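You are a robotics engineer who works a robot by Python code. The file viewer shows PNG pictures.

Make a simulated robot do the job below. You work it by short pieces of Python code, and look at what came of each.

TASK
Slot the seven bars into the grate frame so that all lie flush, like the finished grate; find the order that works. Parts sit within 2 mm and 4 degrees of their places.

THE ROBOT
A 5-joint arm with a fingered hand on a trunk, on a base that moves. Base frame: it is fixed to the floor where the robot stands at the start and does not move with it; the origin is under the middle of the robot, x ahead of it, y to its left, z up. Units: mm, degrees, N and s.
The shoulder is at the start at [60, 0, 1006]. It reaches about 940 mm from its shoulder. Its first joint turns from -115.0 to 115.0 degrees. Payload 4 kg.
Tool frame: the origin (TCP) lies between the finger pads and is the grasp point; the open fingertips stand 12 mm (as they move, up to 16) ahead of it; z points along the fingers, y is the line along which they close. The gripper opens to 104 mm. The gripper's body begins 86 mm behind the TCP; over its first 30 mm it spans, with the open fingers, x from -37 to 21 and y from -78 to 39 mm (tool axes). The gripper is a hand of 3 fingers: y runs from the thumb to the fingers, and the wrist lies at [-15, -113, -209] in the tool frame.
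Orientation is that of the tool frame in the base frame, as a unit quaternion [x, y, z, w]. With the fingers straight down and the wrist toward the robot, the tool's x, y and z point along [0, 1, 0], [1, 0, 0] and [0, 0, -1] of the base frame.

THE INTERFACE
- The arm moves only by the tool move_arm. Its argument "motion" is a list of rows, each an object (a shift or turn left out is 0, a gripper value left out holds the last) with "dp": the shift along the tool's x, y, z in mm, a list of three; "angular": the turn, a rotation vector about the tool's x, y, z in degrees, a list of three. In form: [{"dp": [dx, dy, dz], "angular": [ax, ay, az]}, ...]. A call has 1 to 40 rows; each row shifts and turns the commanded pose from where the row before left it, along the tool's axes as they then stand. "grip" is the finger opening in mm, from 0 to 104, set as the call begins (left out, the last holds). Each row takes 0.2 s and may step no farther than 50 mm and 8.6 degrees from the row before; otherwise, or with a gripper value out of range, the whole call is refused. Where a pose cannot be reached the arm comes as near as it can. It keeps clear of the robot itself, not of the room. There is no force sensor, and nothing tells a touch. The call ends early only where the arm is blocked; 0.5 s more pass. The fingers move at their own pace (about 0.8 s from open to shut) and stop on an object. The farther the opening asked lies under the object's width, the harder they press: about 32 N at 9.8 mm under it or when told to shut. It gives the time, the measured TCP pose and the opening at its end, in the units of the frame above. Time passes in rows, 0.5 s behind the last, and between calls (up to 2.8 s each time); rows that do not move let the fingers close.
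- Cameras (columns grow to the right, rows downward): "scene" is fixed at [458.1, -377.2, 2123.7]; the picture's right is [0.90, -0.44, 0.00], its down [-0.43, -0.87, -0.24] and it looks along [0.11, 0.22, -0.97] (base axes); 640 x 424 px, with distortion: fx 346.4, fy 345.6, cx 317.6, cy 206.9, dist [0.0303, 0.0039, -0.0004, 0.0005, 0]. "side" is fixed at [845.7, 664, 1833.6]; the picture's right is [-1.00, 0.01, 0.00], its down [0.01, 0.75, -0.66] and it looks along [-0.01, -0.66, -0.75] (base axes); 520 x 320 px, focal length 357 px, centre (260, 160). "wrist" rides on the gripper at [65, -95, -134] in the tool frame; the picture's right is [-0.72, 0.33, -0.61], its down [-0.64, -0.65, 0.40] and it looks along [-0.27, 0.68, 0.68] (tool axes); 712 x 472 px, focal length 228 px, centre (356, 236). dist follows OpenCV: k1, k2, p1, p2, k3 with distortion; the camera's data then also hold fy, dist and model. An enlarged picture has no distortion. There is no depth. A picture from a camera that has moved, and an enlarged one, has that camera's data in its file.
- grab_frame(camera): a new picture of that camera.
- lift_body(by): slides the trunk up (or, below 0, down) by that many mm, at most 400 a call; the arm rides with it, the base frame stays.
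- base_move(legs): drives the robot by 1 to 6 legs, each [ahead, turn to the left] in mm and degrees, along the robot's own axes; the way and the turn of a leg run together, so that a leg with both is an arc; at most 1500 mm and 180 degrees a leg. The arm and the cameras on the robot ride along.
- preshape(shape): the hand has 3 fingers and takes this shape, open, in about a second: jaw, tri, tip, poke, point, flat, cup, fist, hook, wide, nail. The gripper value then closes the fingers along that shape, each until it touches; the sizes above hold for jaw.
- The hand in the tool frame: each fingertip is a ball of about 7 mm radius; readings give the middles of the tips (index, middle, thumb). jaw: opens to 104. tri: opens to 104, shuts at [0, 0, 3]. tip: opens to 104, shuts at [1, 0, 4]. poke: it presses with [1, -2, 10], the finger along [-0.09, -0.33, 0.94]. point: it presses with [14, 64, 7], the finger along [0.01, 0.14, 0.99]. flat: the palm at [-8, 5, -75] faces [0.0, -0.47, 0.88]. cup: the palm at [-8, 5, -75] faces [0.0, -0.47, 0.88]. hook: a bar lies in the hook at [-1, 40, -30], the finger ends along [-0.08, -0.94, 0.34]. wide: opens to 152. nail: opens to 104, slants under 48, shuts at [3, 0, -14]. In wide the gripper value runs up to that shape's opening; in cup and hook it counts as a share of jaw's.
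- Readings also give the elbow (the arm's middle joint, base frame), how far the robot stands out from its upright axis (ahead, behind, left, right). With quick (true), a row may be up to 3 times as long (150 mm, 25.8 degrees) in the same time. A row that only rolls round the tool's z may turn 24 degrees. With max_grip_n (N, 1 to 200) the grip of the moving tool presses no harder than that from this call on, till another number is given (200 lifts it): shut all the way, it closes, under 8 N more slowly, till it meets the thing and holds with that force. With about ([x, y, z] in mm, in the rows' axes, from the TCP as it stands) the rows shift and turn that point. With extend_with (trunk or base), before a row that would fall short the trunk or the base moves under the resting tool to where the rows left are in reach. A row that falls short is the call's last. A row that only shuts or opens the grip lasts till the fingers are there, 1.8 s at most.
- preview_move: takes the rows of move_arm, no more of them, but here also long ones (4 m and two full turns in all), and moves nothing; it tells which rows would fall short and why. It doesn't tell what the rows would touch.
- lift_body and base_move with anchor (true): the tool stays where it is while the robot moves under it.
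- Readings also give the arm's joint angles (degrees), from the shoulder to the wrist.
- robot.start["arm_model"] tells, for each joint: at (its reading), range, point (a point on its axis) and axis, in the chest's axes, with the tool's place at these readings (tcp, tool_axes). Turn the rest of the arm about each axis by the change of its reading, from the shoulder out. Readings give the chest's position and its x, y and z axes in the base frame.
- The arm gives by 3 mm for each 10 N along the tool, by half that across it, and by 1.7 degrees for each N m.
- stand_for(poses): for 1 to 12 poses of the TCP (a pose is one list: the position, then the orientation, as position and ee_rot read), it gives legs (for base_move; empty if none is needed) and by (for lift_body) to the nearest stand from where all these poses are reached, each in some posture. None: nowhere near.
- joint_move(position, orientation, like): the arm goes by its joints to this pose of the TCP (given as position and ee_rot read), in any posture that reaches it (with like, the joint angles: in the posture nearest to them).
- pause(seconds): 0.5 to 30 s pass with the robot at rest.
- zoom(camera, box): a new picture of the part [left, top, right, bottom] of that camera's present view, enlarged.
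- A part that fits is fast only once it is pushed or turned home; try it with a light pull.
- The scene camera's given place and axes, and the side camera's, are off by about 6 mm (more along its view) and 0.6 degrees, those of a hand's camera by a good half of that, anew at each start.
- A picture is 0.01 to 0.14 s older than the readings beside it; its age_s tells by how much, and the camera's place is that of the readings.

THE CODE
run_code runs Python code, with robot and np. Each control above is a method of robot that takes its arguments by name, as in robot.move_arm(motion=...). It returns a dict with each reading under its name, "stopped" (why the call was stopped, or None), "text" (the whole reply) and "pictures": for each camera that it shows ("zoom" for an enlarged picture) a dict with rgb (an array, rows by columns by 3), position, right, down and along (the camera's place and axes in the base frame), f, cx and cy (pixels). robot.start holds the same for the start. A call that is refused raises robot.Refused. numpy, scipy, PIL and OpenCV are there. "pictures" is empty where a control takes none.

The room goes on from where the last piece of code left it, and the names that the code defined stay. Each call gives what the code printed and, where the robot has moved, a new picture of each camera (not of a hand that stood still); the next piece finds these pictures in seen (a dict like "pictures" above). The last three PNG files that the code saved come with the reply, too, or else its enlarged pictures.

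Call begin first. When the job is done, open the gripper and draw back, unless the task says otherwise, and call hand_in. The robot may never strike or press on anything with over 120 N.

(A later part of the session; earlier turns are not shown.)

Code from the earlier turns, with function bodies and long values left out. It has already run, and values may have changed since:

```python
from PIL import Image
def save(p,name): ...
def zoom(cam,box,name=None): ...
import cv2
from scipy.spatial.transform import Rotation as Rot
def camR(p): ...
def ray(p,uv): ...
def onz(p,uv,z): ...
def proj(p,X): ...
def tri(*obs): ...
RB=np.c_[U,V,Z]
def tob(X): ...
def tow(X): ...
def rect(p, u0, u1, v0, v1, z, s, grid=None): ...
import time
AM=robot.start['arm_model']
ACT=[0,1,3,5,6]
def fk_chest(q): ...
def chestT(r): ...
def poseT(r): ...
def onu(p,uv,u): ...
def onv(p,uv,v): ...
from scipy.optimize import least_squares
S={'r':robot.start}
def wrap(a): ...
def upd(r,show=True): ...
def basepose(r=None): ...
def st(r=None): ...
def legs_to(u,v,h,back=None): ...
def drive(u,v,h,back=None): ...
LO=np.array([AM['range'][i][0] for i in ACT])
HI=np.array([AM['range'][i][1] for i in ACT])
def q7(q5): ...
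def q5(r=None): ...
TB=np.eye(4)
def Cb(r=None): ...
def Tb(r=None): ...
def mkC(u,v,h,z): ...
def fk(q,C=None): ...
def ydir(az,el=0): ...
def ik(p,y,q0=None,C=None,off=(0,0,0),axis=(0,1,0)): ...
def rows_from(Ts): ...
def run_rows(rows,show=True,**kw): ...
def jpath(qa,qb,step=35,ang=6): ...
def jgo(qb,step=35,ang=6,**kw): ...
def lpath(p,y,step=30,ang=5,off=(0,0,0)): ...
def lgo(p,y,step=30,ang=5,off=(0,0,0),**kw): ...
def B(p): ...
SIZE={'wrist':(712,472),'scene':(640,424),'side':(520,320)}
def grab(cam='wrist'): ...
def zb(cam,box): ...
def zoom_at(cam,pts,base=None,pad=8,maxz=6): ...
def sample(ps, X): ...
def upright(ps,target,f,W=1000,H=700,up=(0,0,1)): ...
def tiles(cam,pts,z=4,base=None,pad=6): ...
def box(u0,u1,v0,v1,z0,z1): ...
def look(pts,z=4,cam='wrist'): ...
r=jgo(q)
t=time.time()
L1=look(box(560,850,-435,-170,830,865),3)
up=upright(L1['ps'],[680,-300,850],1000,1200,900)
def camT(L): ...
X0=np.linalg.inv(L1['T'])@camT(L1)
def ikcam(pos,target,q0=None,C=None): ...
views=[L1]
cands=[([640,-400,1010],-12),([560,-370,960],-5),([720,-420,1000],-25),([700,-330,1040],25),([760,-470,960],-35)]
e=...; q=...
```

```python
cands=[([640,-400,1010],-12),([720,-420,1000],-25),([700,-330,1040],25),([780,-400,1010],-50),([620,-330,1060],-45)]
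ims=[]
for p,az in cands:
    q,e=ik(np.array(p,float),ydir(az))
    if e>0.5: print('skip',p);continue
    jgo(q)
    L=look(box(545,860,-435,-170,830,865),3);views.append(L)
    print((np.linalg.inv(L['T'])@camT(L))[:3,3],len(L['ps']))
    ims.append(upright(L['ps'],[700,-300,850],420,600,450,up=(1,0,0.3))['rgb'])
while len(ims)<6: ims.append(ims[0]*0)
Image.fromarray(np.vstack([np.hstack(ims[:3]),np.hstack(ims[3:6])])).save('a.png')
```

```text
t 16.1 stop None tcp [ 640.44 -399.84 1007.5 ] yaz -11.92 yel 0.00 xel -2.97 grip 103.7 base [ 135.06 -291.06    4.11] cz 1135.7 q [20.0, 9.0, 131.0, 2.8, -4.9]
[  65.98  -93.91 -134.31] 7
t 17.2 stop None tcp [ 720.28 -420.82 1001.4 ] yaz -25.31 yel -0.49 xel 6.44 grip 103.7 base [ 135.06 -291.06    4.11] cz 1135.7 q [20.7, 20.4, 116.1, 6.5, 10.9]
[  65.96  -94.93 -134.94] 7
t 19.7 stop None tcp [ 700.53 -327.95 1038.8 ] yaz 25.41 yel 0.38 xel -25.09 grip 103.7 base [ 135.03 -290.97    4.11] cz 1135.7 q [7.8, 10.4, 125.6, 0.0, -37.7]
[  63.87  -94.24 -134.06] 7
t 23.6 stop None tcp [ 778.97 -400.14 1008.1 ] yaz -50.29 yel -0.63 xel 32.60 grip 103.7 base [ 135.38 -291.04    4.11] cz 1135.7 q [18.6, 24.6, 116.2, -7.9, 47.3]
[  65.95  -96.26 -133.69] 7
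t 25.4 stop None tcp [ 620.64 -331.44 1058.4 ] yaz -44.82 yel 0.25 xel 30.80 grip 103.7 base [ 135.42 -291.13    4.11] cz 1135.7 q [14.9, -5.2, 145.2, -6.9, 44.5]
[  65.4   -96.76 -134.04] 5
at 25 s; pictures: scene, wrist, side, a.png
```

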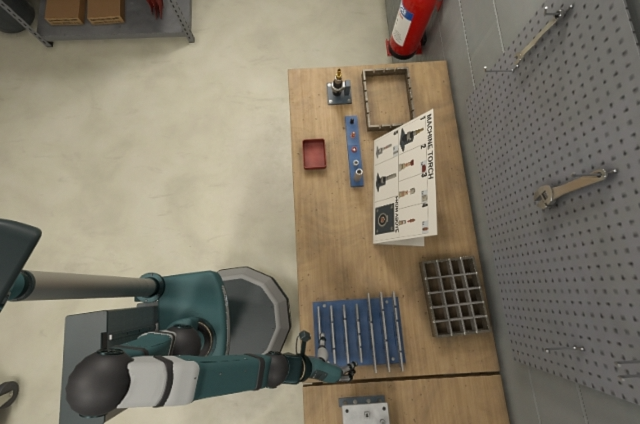

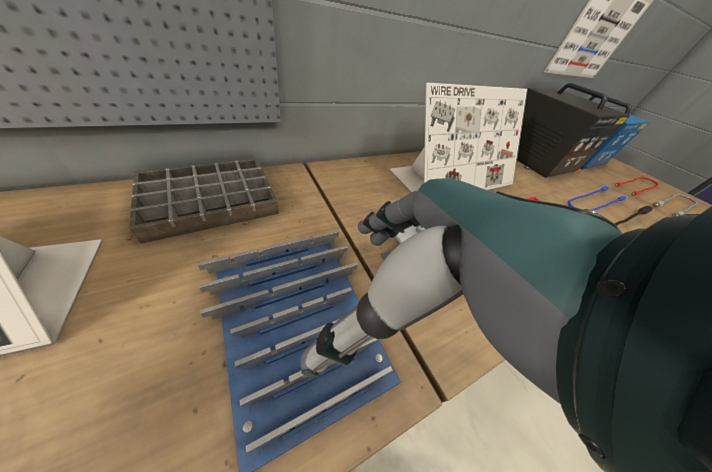

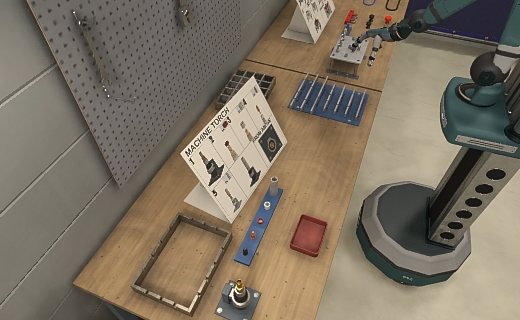

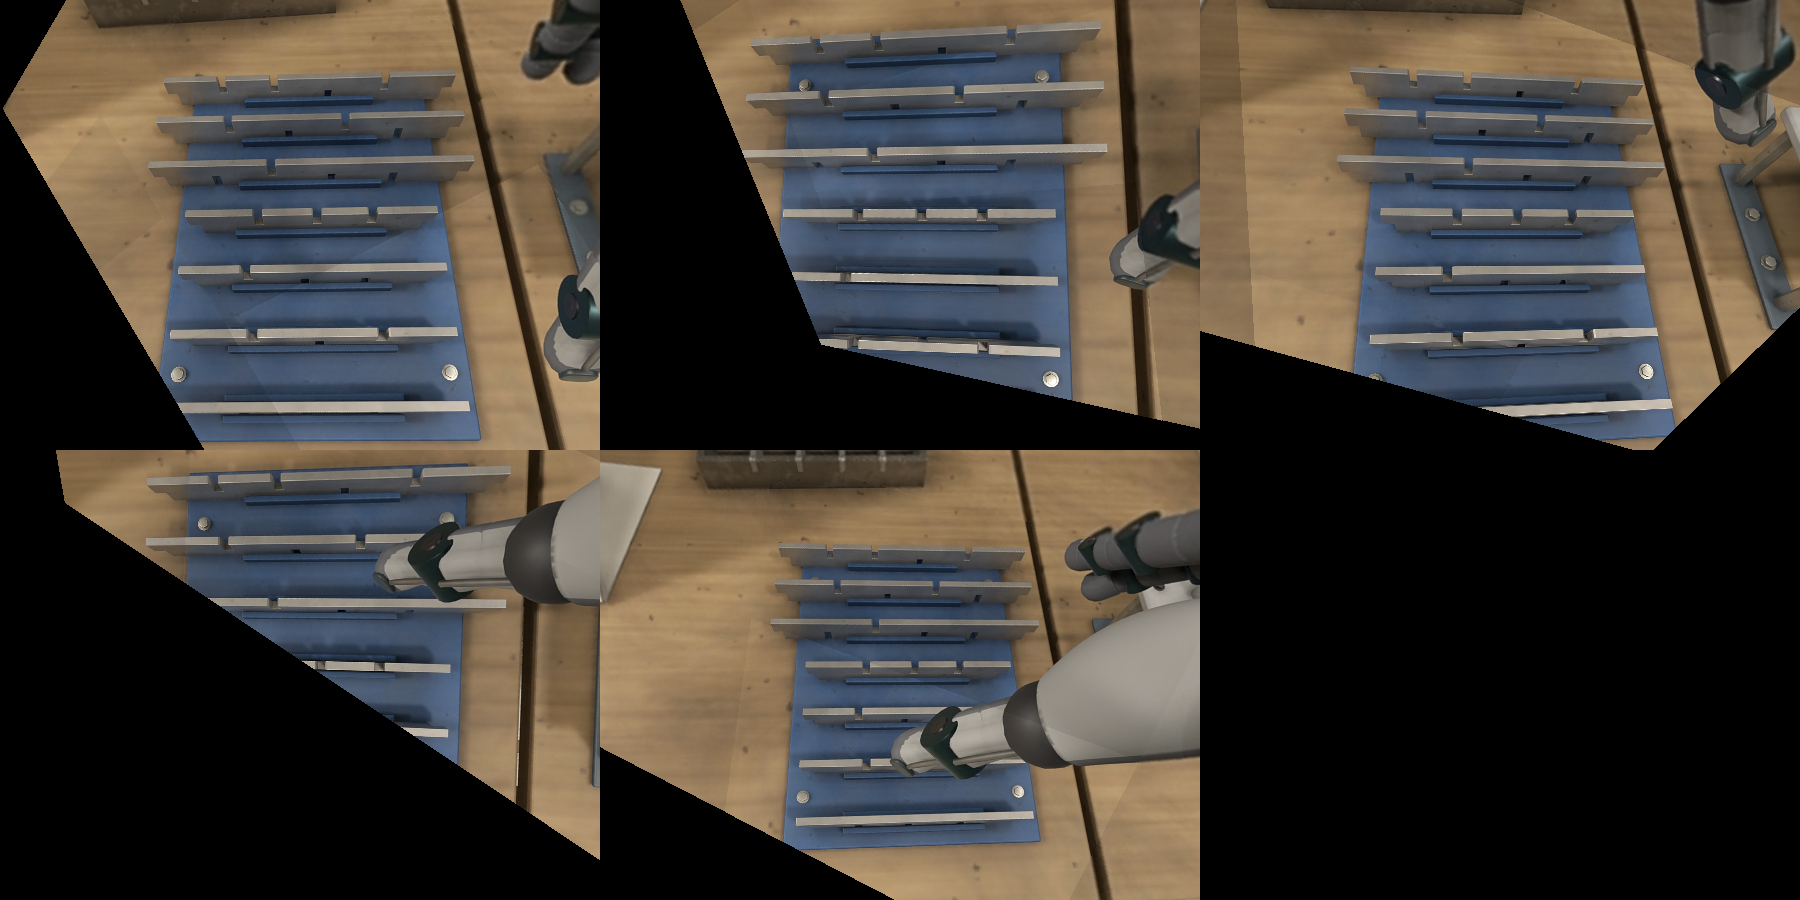

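```python
def plane(ps,o,ex,ey,x0,x1,y0,y1,s,grid=None):
    # picture: right = +ex, up = +ey
    xs=x0+(np.arange(int((x1-x0)*s))+.5)/s;ys=y1-(np.arange(int((y1-y0)*s))+.5)/s
    xx,yy=np.meshgrid(xs,ys);X=np.array(o,float)+xx[...,None]*np.array(ex,float)+yy[...,None]*np.array(ey,float)
    im=np.ascontiguousarray(sample(ps,X))
    if grid:
        for u in np.arange(np.ceil(x0/grid)*grid,x1,grid):
            x=int((u-x0)*s);cv2.line(im,(x,0),(x,7),(255,255,0),1);cv2.putText(im,str(int(u)),(x+2,17),0,0.33,(255,255,0),1)
        for v in np.arange(np.ceil(y0/grid)*grid,y1,grid):
            y=int((y1-v)*s);cv2.line(im,(0,y),(7,y),(255,255,0),1);cv2.putText(im,str(int(v)),(9,y+4),0,0.33,(255,255,0),1)
    return im
def png(im,n): Image.fromarray(im).save(n)
ims=[plane(L['ps'],[0,0,864],[0,-1,0],[1,0,0],160,450,550,860,2,20) for L in views]
png(np.vstack([np.hstack(ims[:3]),np.hstack(ims[3:6])]),'a.png')
us=[571,615.5,660,705,749.5,794,838.5]
ims=[plane(views[0]['ps'],[u-3,0,0],[0,-1,0],[0,0,1],160,450,825,875,5,10) for u in us[::-1][:5]]
png(np.vstack(ims),'b.png')
```

```text
at 25 s; pictures: a.png, b.png
```

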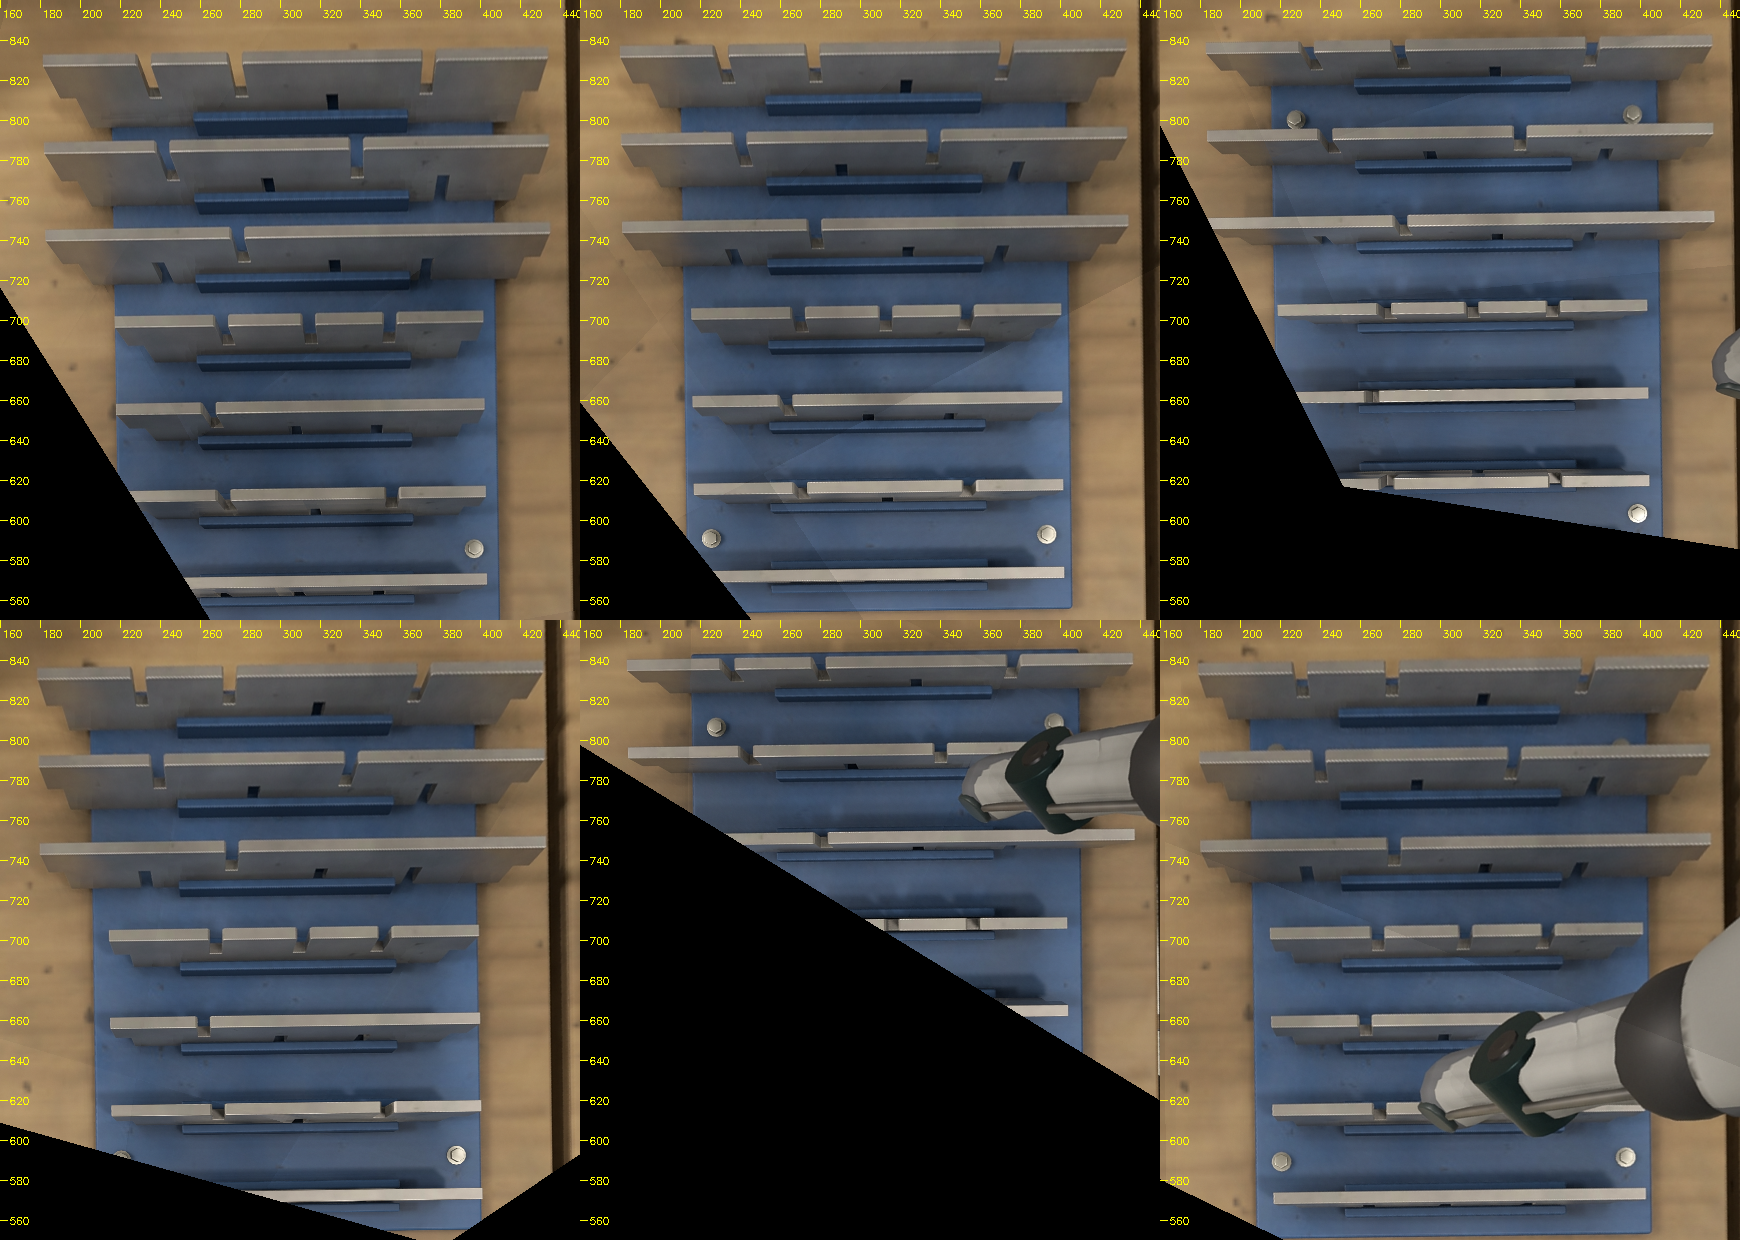

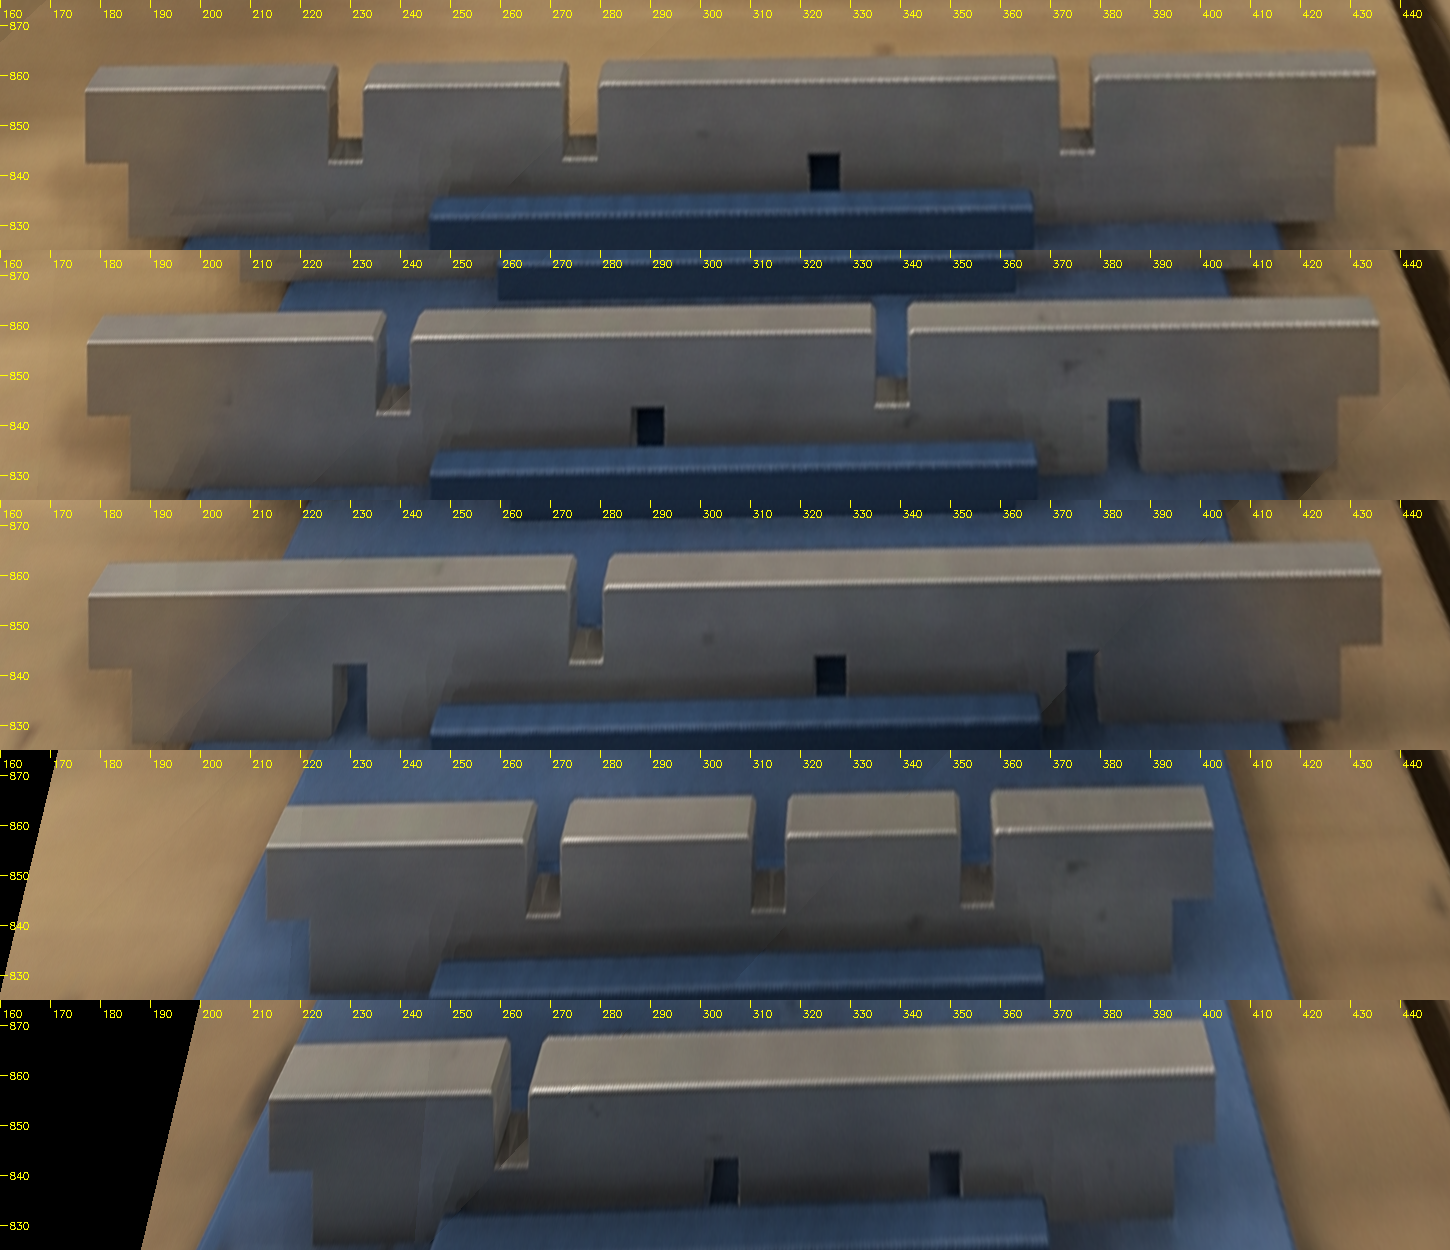

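```python
scb=grab('scene');sdb=grab('side')
zf=zoom_at('scene',box(800,1000,455,725,870,870),scb,pad=2)
zg=zoom_at('scene',box(950,1150,-320,-50,870,870),scb,pad=2)
sf=tiles('side',box(800,1000,455,725,826,870),4,sdb)
a=plane([zf],[0,0,870],[1,0,0],[0,1,0],790,1010,445,735,3,10)
b=plane(sf,[0,0,870],[1,0,0],[0,1,0],790,1010,445,735,3,10)
png(np.hstack([a,b]),'a.png')
png(plane([zg],[0,0,872],[1,0,0],[0,1,0],935,1175,-335,-35,3.5,10),'b.png')
png(np.vstack([plane(views[i]['ps'],[u-3,0,0],[0,-1,0],[0,0,1],200,420,815,885,6,10) for i,u in((0,615.5),(0,571),(5,571))]),'c.png')
```

```text
at 25 s; pictures: a.png, b.png, c.png
```

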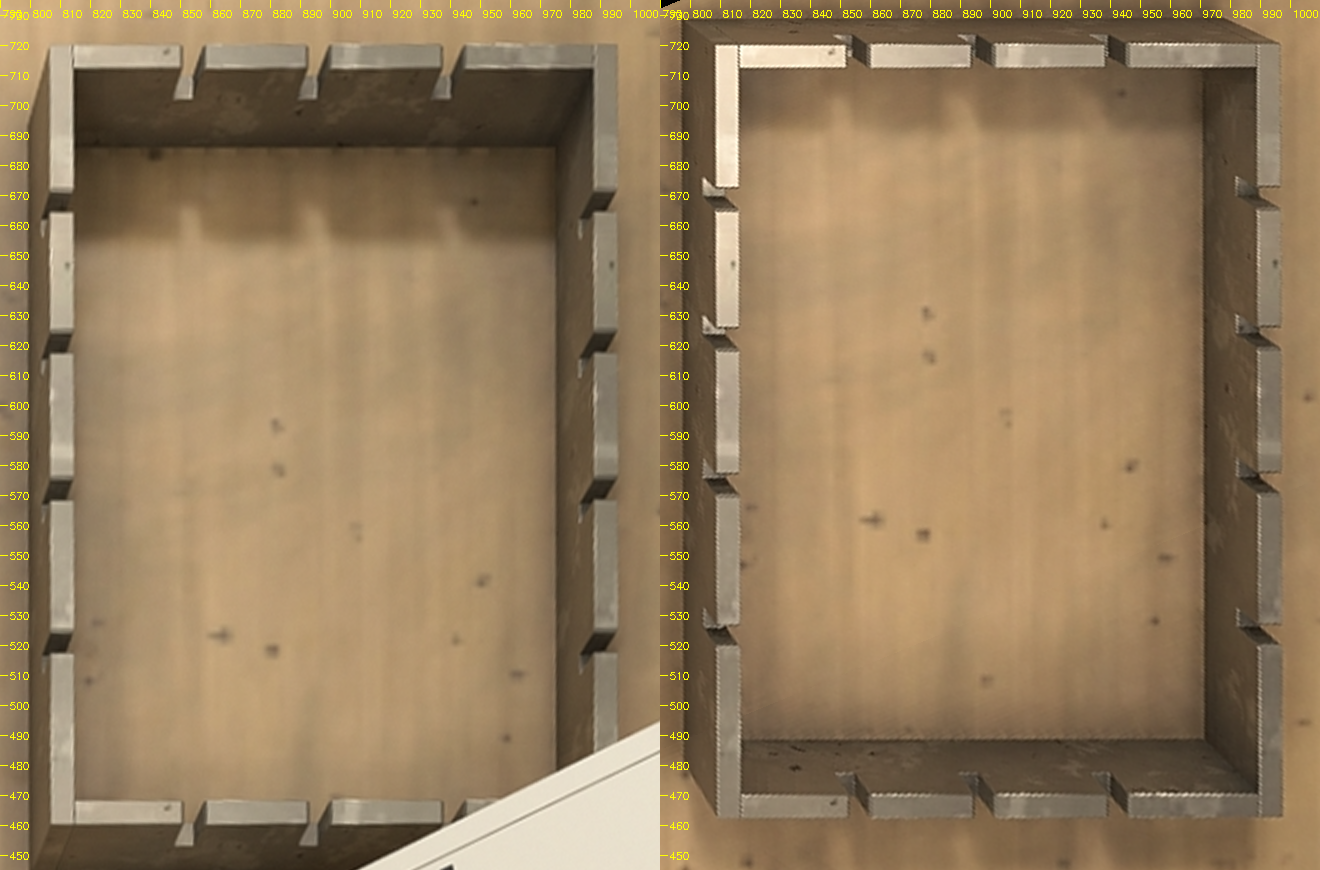

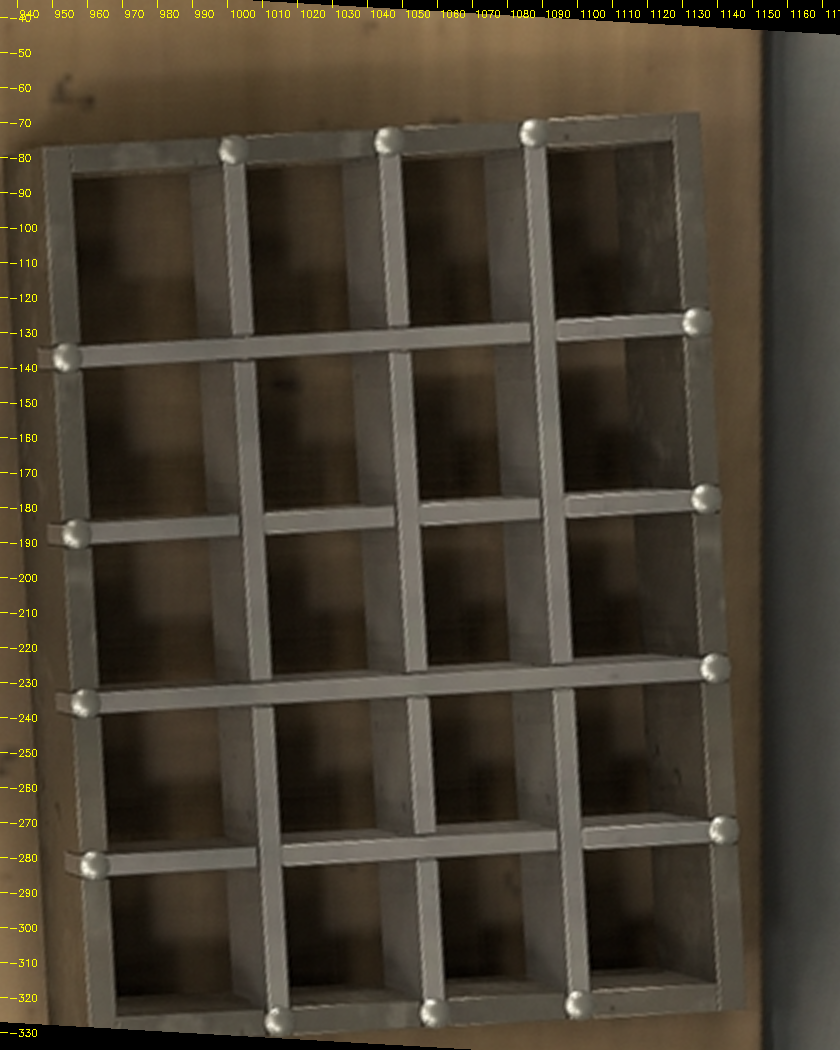

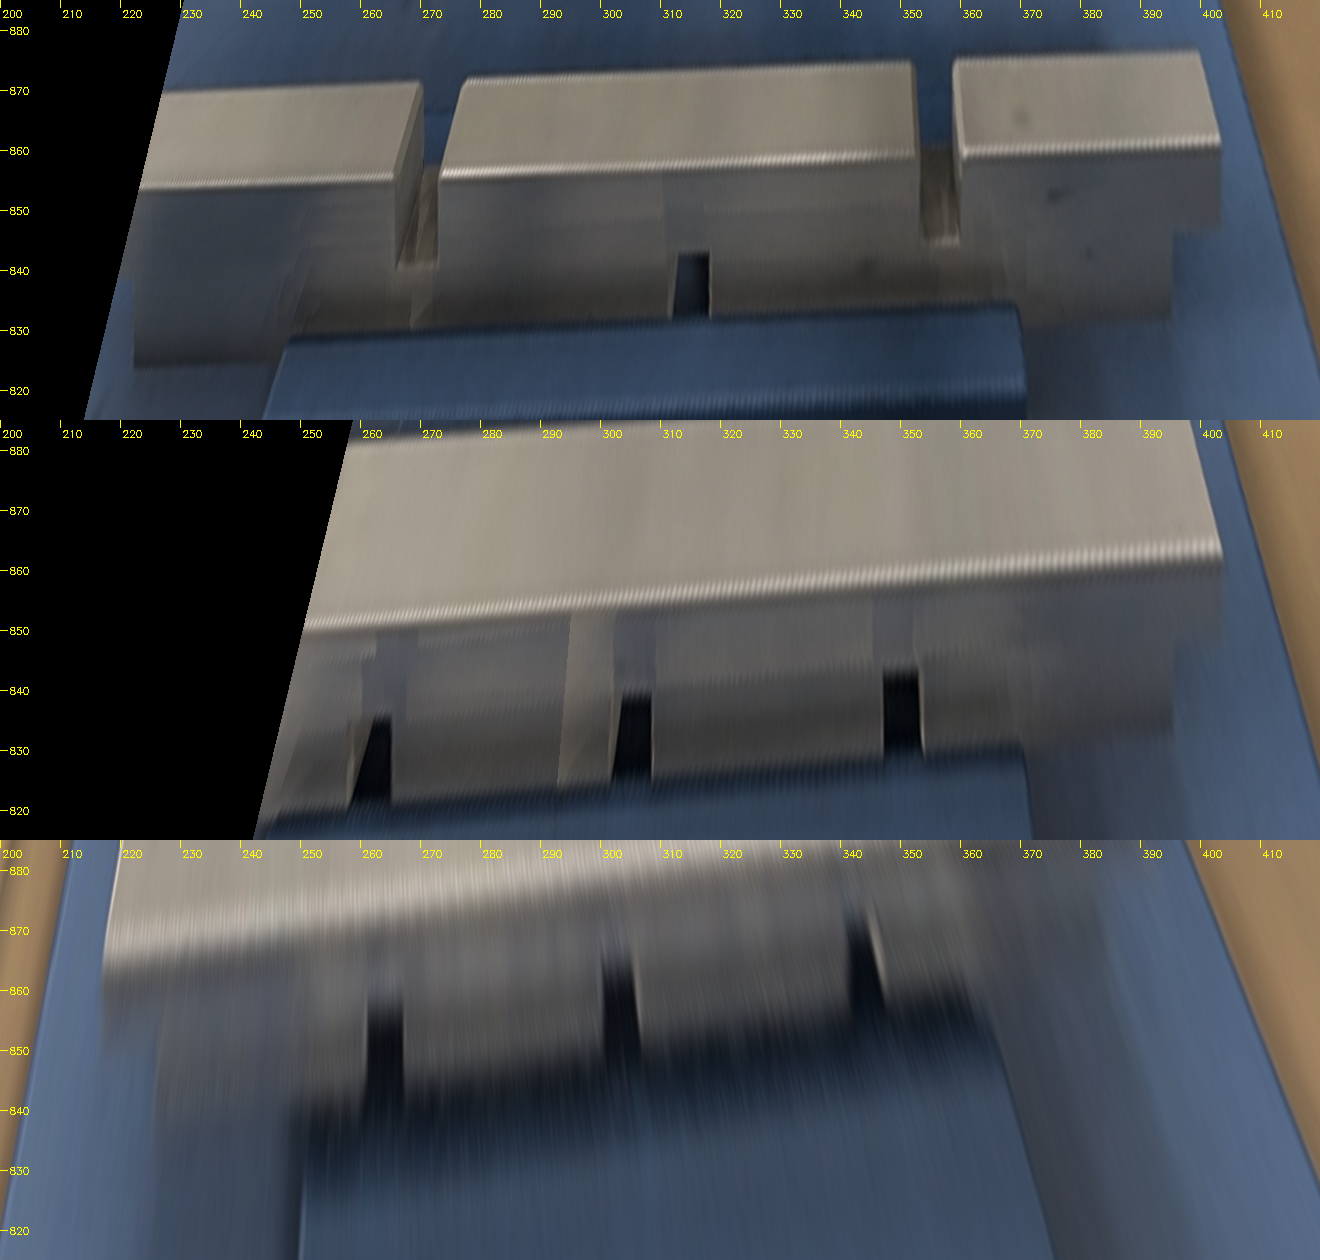

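```python
q,e=ik(np.array([660,-300,980.]),ydir(0));jgo(q)
ims=[]
for g in (40,22,6):
    r=upd(robot.move_arm(motion=[{}],grip=g));print(r['fingertips'])
    T=Tb();c=T[:3,3]
    p=zoom_at('side',box(c[0]-130,c[0]+60,c[1],c[1],c[2]-20,c[2]+170),sdb,pad=2);ims.append(p['rgb'])
    L=look(c+box(-25,25,-25,25,-15,30),4)
    if g!=40: png(upright(L['ps'],c+[0,0,10],1100,700,600)['rgb'],'g%d.png'%g)
png(np.hstack(ims),'a.png')
```

```text
t 27.9 stop None tcp [ 661.03 -298.11  982.6 ] yaz 0.16 yel 0.23 xel -2.35 grip 103.7 base [ 135.12 -290.93    4.11] cz 1135.7 q [7.0, 13.3, 131.0, -1.7, -3.9]
t 29.8 stop None tcp [ 661.08 -297.98  982.6 ] yaz 0.07 yel 0.29 xel -2.26 grip 37.4 base [ 135.25 -290.99    4.11] cz 1135.7 q [7.0, 13.3, 131.1, -1.7, -3.7]
[[5.9, 26.1, 4.1], [-11.2, 26.1, 3.9], [0.6, -26.2, 3.0]]
t 30.9 stop None tcp [ 661.08 -297.98  982.6 ] yaz 0.07 yel 0.29 xel -2.26 grip 20.2 base [ 135.25 -290.99    4.11] cz 1135.7 q [7.0, 13.3, 131.1, -1.7, -3.7]
[[6.1, 14.8, 2.9], [-11.4, 17.3, 3.6], [-0.4, -14.7, 2.0]]
t 31.9 stop None tcp [ 661.08 -297.98  982.6 ] yaz 0.07 yel 0.29 xel -2.26 grip 5.3 base [ 135.25 -290.99    4.11] cz 1135.7 q [7.0, 13.3, 131.1, -1.7, -3.7]
[[6.6, 10.3, 4.4], [-10.8, 9.9, 4.8], [-0.7, -11.0, 2.2]]
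at 32 s; pictures: scene, wrist, side, g22.png, g6.png, a.png
```

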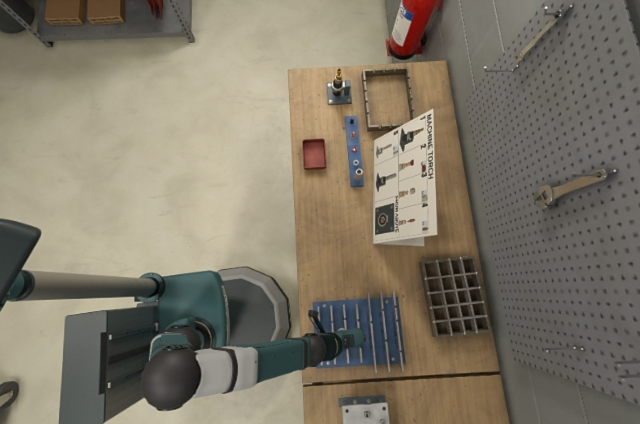

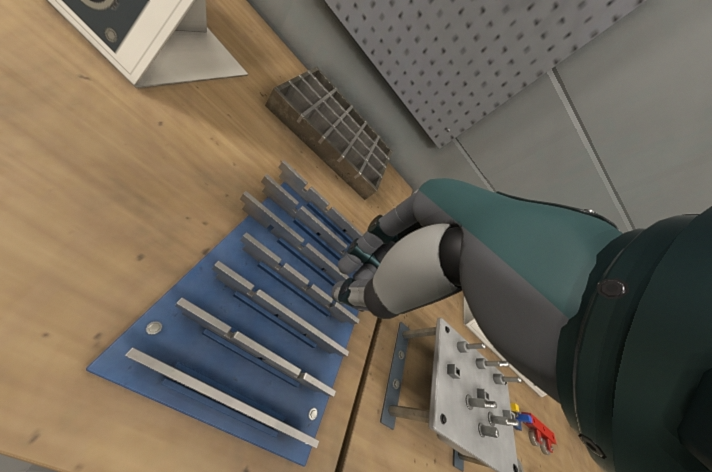

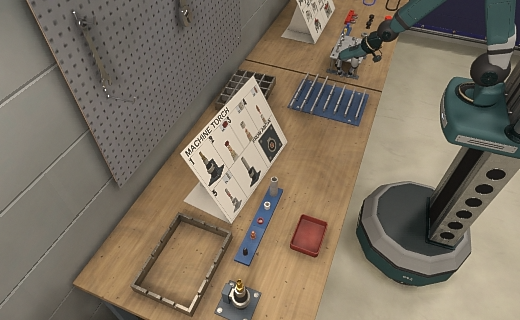

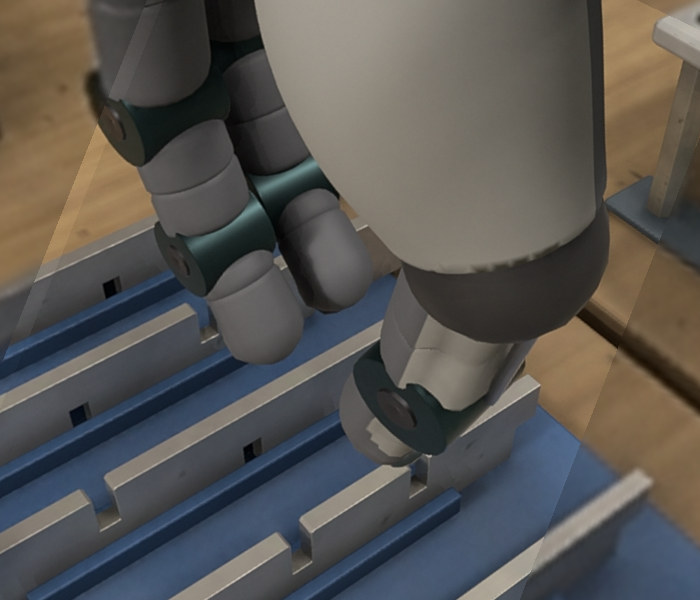

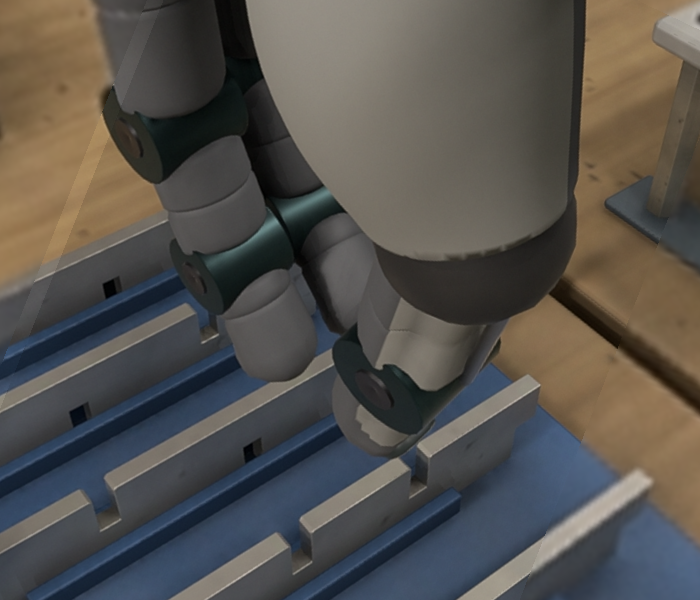

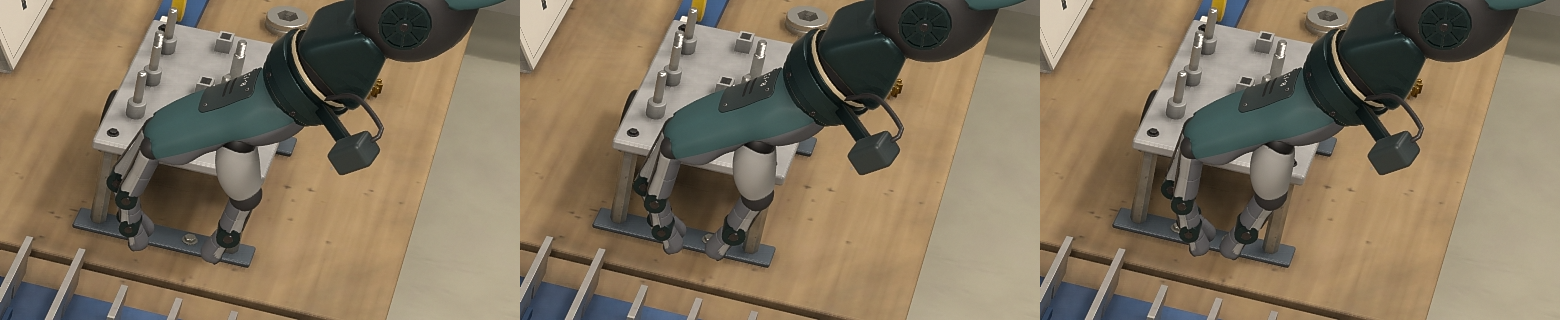

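```python
lib=r'''
from scipy import ndimage
def mosaic(L,z=None):
    ps=L['ps'];b=ps[0]
    z=z or round(max(p['f'] for p in ps)/b['f'],1)
    H,W=b['rgb'].shape[:2];Wz,Hz=int(round(W*z)),int(round(H*z))
    f0=np.mean([p['f'] for p in ps[1:]]) if False else b['f']
    out=cv2.resize(b['rgb'],(Wz,Hz),interpolation=cv2.INTER_CUBIC).astype(np.float32);ref=out.copy()
    acc=np.zeros_like(out);ws=np.zeros((Hz,Wz),np.float32)
    F=b['f']*z;CX=b['cx']*z;CY=b['cy']*z
    for p in ps[1:]:
        k=F/p['f'];M=np.array([[k,0,CX-k*p['cx']+0.5*k-0.5],[0,k,CY-k*p['cy']+0.5*k-0.5]])
        h,w=p['rgb'].shape[:2]
        im=cv2.warpAffine(p['rgb'].astype(np.float32),M,(Wz,Hz),flags=cv2.INTER_CUBIC,borderMode=cv2.BORDER_REPLICATE)
        wy=np.minimum(np.arange(h),np.arange(h)[::-1]);wx=np.minimum(np.arange(w),np.arange(w)[::-1])
        wt=cv2.warpAffine(np.clip(np.minimum(wy[:,None],wx[None])/12.,0,1).astype(np.float32),M,(Wz,Hz))
        m=wt>0.5
        g=ref[m].mean(0)/np.maximum(im[m].mean(0),1)
        acc+=im*g*wt[...,None];ws+=wt
    al=np.clip(ws,0,1)[...,None];out=out*(1-al)+al*acc/np.maximum(ws,1e-6)[...,None]
    return {'rgb':np.clip(out,0,255).astype(np.uint8),'position':b['position'],'right':b['right'],'down':b['down'],'along':b['along'],'f':F,'cx':CX,'cy':CY,'z':z,'hi':ws>0.5}
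def withT(p,T):
    q=dict(p);q['position']=T[:3,3].copy();q['right'],q['down'],q['along']=T[:3,0].copy(),T[:3,1].copy(),T[:3,2].copy();return q
def picT(p):
    T=np.eye(4);T[:3,:3]=camR(p).T;T[:3,3]=p['position'];return T
def se(x):
    T=np.eye(4);T[:3,:3]=Rot.from_rotvec(np.array(x[3:6],float),degrees=True).as_matrix();T[:3,3]=x[:3];return T
def unse(T): return np.r_[T[:3,3],Rot.from_matrix(T[:3,:3]).as_rotvec(degrees=True)]
def tr(T,X): return np.asarray(X,float)@T[:3,:3].T+T[:3,3]
def inv(T): return np.linalg.inv(T)
def profile(Lg,H,tab,nots,w):
    # x along, z up (top = 0); clockwise seen from -y. nots: (x, +1 top / -1 bottom)
    h=H/2;a,b=-Lg/2,Lg/2;P=[(a,0)]
    for x,s in sorted(nots):
        if s>0:P+=[(x-w/2,0),(x-w/2,-h),(x+w/2,-h),(x+w/2,0)]
    P+=[(b,0)]
    P+=[(b,-h),(b-tab,-h),(b-tab,-H)] if tab else [(b,-H)]
    for x,s in sorted(nots)[::-1]:
        if s<0:P+=[(x+w/2,-H),(x+w/2,-h),(x-w/2,-h),(x-w/2,-H)]
    P+=[(a+tab,-H),(a+tab,-h),(a,-h)] if tab else [(a,-H)]
    return np.array(P,float)
def extrude(P,t):
    n=len(P);Q=np.roll(P,-1,0);D=Q-P;D=D/np.linalg.norm(D,axis=1)[:,None];N=np.c_[-D[:,1],np.zeros(n),D[:,0]]
    E=[];NN=[]
    for s in(-1,1):
        E.append(np.stack([np.c_[P[:,0],np.full(n,s*t/2),P[:,1]],np.c_[Q[:,0],np.full(n,s*t/2),Q[:,1]]],1));NN.append(np.stack([N,np.tile([0,s,0.],(n,1))],1))
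    Dp=np.roll(D,1,0);cv=(Dp[:,0]*D[:,1]-Dp[:,1]*D[:,0])<0
    E.append(np.stack([np.c_[P[:,0],np.full(n,-t/2),P[:,1]],np.c_[P[:,0],np.full(n,t/2),P[:,1]]],1)[cv]);NN.append(np.stack([np.roll(N,1,0),N],1)[cv])
    return np.concatenate(E),np.concatenate(NN)
def prof_boxes(Lg,H,tab,nots,w,t,hs=None):
    h=hs or H/2;out=[]
    for s,z0,z1,a,b in((1,-h,0,-Lg/2,Lg/2),(-1,-H,-h,-Lg/2+tab,Lg/2-tab)):
        xs=[a]
        for x,k in sorted(nots):
            if k==s: xs+=[x-w/2,x+w/2]
        xs.append(b)
        for i in range(0,len(xs),2): out.append([[xs[i],-t/2,z0],[xs[i+1],t/2,z1]])
    return np.array(out,float)
def occluded(X,o,solids,eps=0.12):
    occ=np.zeros(len(X),bool)
    for T,Bx in solids:
        Ti=inv(T);x=tr(Ti,X);oo=tr(Ti,o[None])[0];d=oo-x;d=np.where(np.abs(d)<1e-9,1e-9,d)
        for lo,hi in Bx:
            t0=(lo+eps-x)/d;t1=(hi-eps-x)/d
            tn=np.minimum(t0,t1).max(1);tf=np.maximum(t0,t1).min(1)
            occ|=(tn<tf)&(tf>0)&(tn<1)
    return occ
def pj(p,T,X):
    c=(X-T[:3,3])@T[:3,:3];return np.c_[p['f']*c[:,0]/c[:,2]+p['cx'],p['f']*c[:,1]/c[:,2]+p['cy']],c[:,2]
def samples(E,N,o,solids,ds=2.0,end=1.0,inner=False):
    Ls=np.linalg.norm(E[:,1]-E[:,0],axis=1);mid=E.mean(1);vw=o-mid;vw/=np.linalg.norm(vw,axis=1)[:,None]
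    f=np.einsum('ijk,ik->ij',N,vw);sil=(f.max(1)>0.03)&(f.min(1)<0.0);inn=(f.min(1)>0.15)
    idx=[];ts=[]
    for i in np.nonzero(sil|(inn if inner else False))[0]:
        if Ls[i]<2*end+0.5: continue
        n=max(2,int((Ls[i]-2*end)/ds));t=np.linspace(end/Ls[i],1-end/Ls[i],n);idx+=[i]*n;ts+=list(t)
    idx=np.array(idx,int);ts=np.array(ts);X=E[idx,0]+(E[idx,1]-E[idx,0])*ts[:,None]
    ok=~occluded(X,o,solids);return idx[ok],ts[ok],sil[idx[ok]]
def measure(p,T,E,idx,ts,win,mask=None,thr=2.0):
    # win in mm; returns kept indices, measured points, normals, mm per px
    X=E[idx,0]+(E[idx,1]-E[idx,0])*ts[:,None];D=E[idx,1]-E[idx,0];D/=np.linalg.norm(D,axis=1)[:,None]
    q,dz=pj(p,T,X);q2,_=pj(p,T,X+0.5*D);d=q2-q;dl=np.linalg.norm(d,axis=1);d/=np.maximum(dl,1e-9)[:,None];n=np.c_[-d[:,1],d[:,0]]
    vw=X-T[:3,3];vw/=np.linalg.norm(vw,axis=1)[:,None];pn=np.cross(vw,D);sn=np.linalg.norm(pn,axis=1);pn/=np.maximum(sn,1e-9)[:,None]
    q3,_=pj(p,T,X+0.5*pn);mpp=0.5/np.maximum(np.abs(((q3-q)*n).sum(1)),1e-6)
    H,W=p['rgb'].shape[:2];ok=(dz>10)&(q[:,0]>8)&(q[:,0]<W-8)&(q[:,1]>8)&(q[:,1]<H-8)&(sn>0.3)
    qi=np.clip(q,0,[W-1,H-1]).astype(int)
    if 'hi' in p: ok&=p['hi'][qi[:,1],qi[:,0]]
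    if mask is not None:
        k=mask.shape[1]/W;ok&=~mask[np.minimum((qi[:,1]*k).astype(int),mask.shape[0]-1),np.minimum((qi[:,0]*k).astype(int),mask.shape[1]-1)]
    keep=np.nonzero(ok)[0]
    if len(keep)==0: return keep,q[keep],n[keep],mpp[keep],mpp[keep]
    q,n,d,mpp=q[keep],n[keep],d[keep],mpp[keep]
    if 'sm' not in p: p['sm']=cv2.GaussianBlur(p['rgb'],(0,0),0.7)
    K=int(np.clip(np.ceil(np.percentile(win/mpp,90)/0.5),5,160));s=np.arange(-K-2,K+3)*0.5
    prof=0
    for a in(-2.5,-1.25,0,1.25,2.5):
        G=q[:,None]+n[:,None]*s[None,:,None]+a*d[:,None]-0.5
        prof=prof+cv2.remap(p['sm'],G[...,0].astype(np.float32),G[...,1].astype(np.float32),cv2.INTER_LINEAR,borderMode=cv2.BORDER_REPLICATE).astype(np.float32)/5
    g=np.linalg.norm(prof[:,4:]-prof[:,:-4],axis=2)/2/np.sqrt(3);s=s[2:-2]
    wm=np.maximum(win/mpp,2.0)[:,None];lm=np.zeros_like(g,bool);lm[:,1:-1]=(g[:,1:-1]>=g[:,:-2])&(g[:,1:-1]>g[:,2:])
    sc_=np.where(lm&(np.abs(s)[None]<=wm),np.sqrt(g)*np.exp(-0.5*(s[None]/wm/0.8)**2),0);j=np.clip(sc_.argmax(1),1,len(s)-2);r=np.arange(len(j))
    a,b,c=g[r,j-1],g[r,j],g[r,j+1];den=a-2*b+c;off=s[j]+0.5*np.clip(np.where(np.abs(den)>1e-6,0.5*(a-c)/np.where(np.abs(den)>1e-6,den,1),0),-1,1)
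    good=(sc_.max(1)>0)&(b>thr)
    return keep[good],(q+n*off[:,None])[good],n[good],mpp[good],b[good]
def draw(p,T,E,N,solids,col=(0,255,0),im=None):
    im=p['rgb'].copy() if im is None else im
    idx,ts,sil=samples(E,N,T[:3,3],solids,ds=0.9,end=0.2,inner=True)
    q,dz=pj(p,T,E[idx,0]+(E[idx,1]-E[idx,0])*ts[:,None]);q=np.floor(q).astype(int);H,W=im.shape[:2]
    ok=(dz>0)&(q[:,0]>=0)&(q[:,0]<W)&(q[:,1]>=0)&(q[:,1]<H);im[q[ok,1],q[ok,0]]=col;return im
'''
exec(lib);open('lib1.py','w').write(lib)
MS=[mosaic(L) for L in views]
NAMES=['S0','S1','S2','S3','L0','L1','L2']
PAT={'S0':[-1,-1,-1],'S1':[1,-1,1],'S2':[1,-1,-1],'S3':[1,1,1],'L0':[-1,1,-1,-1],'L1':[-1,1,-1,1],'L2':[1,1,-1,1]}
# bar axes: x from the A end (47 mm / 52 mm end) to the B end; AV=+1: the A end lies at +v in the rack
AV={'S0':1,'S1':-1,'S2':1,'S3':-1,'L0':1,'L1':-1,'L2':1}
G0=dict(LS=189.,LL=258.5,H=30.,tab=8.4,t=6.,w=6.7,cs=[47.6,89.8,134.4],rs=[52.,98.7,147.8,198.2])
def bar_model(nm,G):
    Lg=G['LS'] if nm[0]=='S' else G['LL'];xs=G['cs'] if nm[0]=='S' else G['rs']
    nots=[(x-Lg/2,s) for x,s in zip(xs,PAT[nm])]
    E,N=extrude(profile(Lg,G['H'],G['tab'],nots,G['w']),G['t']);return E,N,prof_boxes(Lg,G['H'],G['tab'],nots,G['w'],G['t'])
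def place(T,E,N): return tr(T,E.reshape(-1,3)).reshape(E.shape),N@T[:3,:3].T
hm=np.zeros((472,712),np.uint8)
cv2.fillPoly(hm,[np.array([(712,195),(620,225),(575,205),(440,172),(415,182),(385,196),(352,218),(356,245),(380,255),(362,292),(318,325),(294,360),(305,384),(355,368),(372,345),(400,337),(465,303),(490,355),(550,405),(575,472),(712,472)])],1)
HM104=hm>0
png(np.where(HM104[...,None],views[0]['ps'][0]['rgb']//2,views[0]['ps'][0]['rgb']),'a.png')
```

```text
at 32 s; pictures: a.png
```

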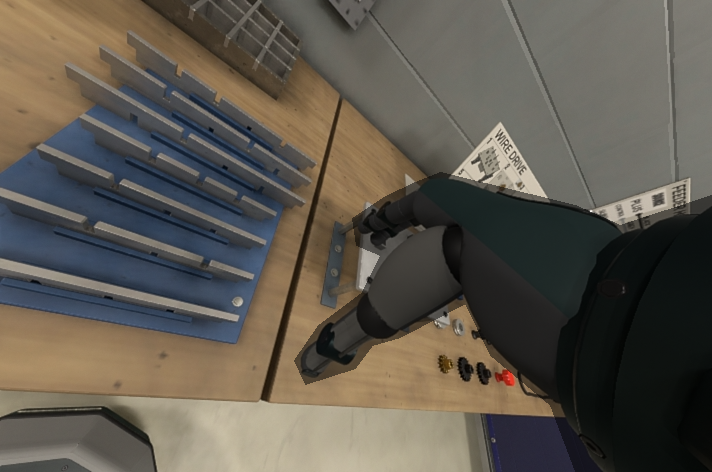

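```python
picks={0:[('L2',1,44,59),('L2',-1,547,53),('S3',1,115,322),('S3',-1,483,317),('S0',-1,487,579),('L0',1,46,234),('L0',-1,549,228)],
1:[('L2',1,621,51),('L2',-1,1126,45),('S3',1,691,314),('S3',-1,1061,309),('S0',-1,1064,572),('L0',1,622,227),('L0',-1,1128,220)],
2:[('L2',1,1207,47),('L2',-1,1712,41),('S3',1,1277,310),('S3',-1,1647,305),('S1',-1,1649,481)],
3:[('L2',1,38,672),('L2',-1,543,667),('S3',1,109,935),('S3',-1,479,930),('S0',-1,482,1194),('S1',1,111,1110),('S1',-1,481,1106)],
4:[('L2',1,627,665),('L2',-1,1132,658),('S3',-1,1067,923),('S2',-1,1068,1010),('L0',-1,1134,834)],
5:[('L2',1,1199,666),('L2',-1,1709,661),('S3',1,1270,933),('S3',-1,1643,928),('S0',1,1273,1199),('S0',-1,1646,1193)]}
def rackT(R,nm,d=None):
    i=NAMES.index(nm);T=se([R[0],R[1],R[2],0,0,R[3]])@se([(i-3)*R[4],0,0,0,0,-90*AV[nm]])
    return T if d is None else T@se(d)
def lipsolid(R):
    T=se([R[0],R[1],R[2],0,0,R[3]]);bx=[]
    for i in range(7):
        for s in(-1,1): c=(i-3)*R[4]+s*6;bx.append([[c-3.5,-63,-32],[c+3.5,63,-20]])
    return (T,np.array(bx,float))
nv=len(views)
def camprior(dX,dcs):
    # camera truth = given camera pose * dX * small error; both readings (camera and TCP) count
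    out=[]
    for L,dc in zip(views,dcs):
        Tc=camT(L)@se(dX)@se(dc)
        out+=list(dc[:3]/0.8)+list(dc[3:]/0.15)
        out+=list((tr(Tc@inv(se(dX))@inv(XN),np.zeros((1,3)))[0]-L['T'][:3,3])/0.8)
    return np.r_[out,dX[:3]/2.5,dX[3:]/0.3]
XN=np.mean([inv(L['T'])@camT(L) for L in views],0);u_,s_,vt_=np.linalg.svd(XN[:3,:3]);XN[:3,:3]=u_@vt_;print(XN[:3,3]);XN[:3,3]=[65,-95,-134]
print([np.round(unse(inv(XN)@inv(L['T'])@camT(L)),2).tolist() for L in views])
def res0(x):
    R=x[:5];dX=x[5:11];dcs=x[11:].reshape(nv,6);out=[]
    for k,L in enumerate(views):
        Tc=camT(L)@se(dX)@se(dcs[k])
        for nm,s,px,py in picks[k]:
            X=np.array([860-(py%620)/2,-(160+(px%580)/2),864]);q,_=pj(MS[k],camT(L),X[None])
            Lg=G0['LS'] if nm[0]=='S' else G0['LL'];Y=tr(rackT(R,nm),[[-s*AV[nm]*Lg/2,0,0]])
            q2,dz=pj(MS[k],Tc,Y);out+=list((q2-q)[0]*dz/MS[k]['f']/0.5)
    return np.r_[out,camprior(dX,dcs)]
s=least_squares(res0,np.r_[705,-308,860,0.8,44.5,np.zeros(6+6*nv)]);x0=s.x
print(x0[:5],x0[5:11]);print(x0[11:].reshape(nv,6),s.cost)
```

```text
[  65.34  -95.35 -134.27]
[[0.13, 0.48, -1.0, 0.01, -0.12, -0.01], [-0.16, -1.46, 0.27, -0.04, 0.09, 0.1], [-0.09, -1.04, -0.85, 0.03, -0.05, -0.09], [1.1, 0.21, 0.78, 0.08, 0.06, -0.06], [-1.28, 0.34, -0.91, -0.1, 0.07, 0.1], [-0.84, 0.87, -1.34, 0.03, -0.05, -0.03]]
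[ 704.8  -309.54  858.22    0.35   44.93] [ 0.1   1.14 -1.78 -0.23  0.13  0.21]
[[ 0.06 -0.53  0.56  0.04  0.04  0.08]
 [ 0.12  0.76 -0.05 -0.05  0.02  0.  ]
 [-0.05  0.5  -0.02  0.02 -0.13  0.04]
 [-0.75  0.17 -0.14 -0.03 -0.02 -0.05]
 [ 0.72 -0.48 -0.1  -0.04  0.07  0.02]
 [ 0.36 -0.14  1.19  0.03  0.1  -0.05]] 17.195883811091694
at 32 s; pictures: none, as the robot has not moved
```

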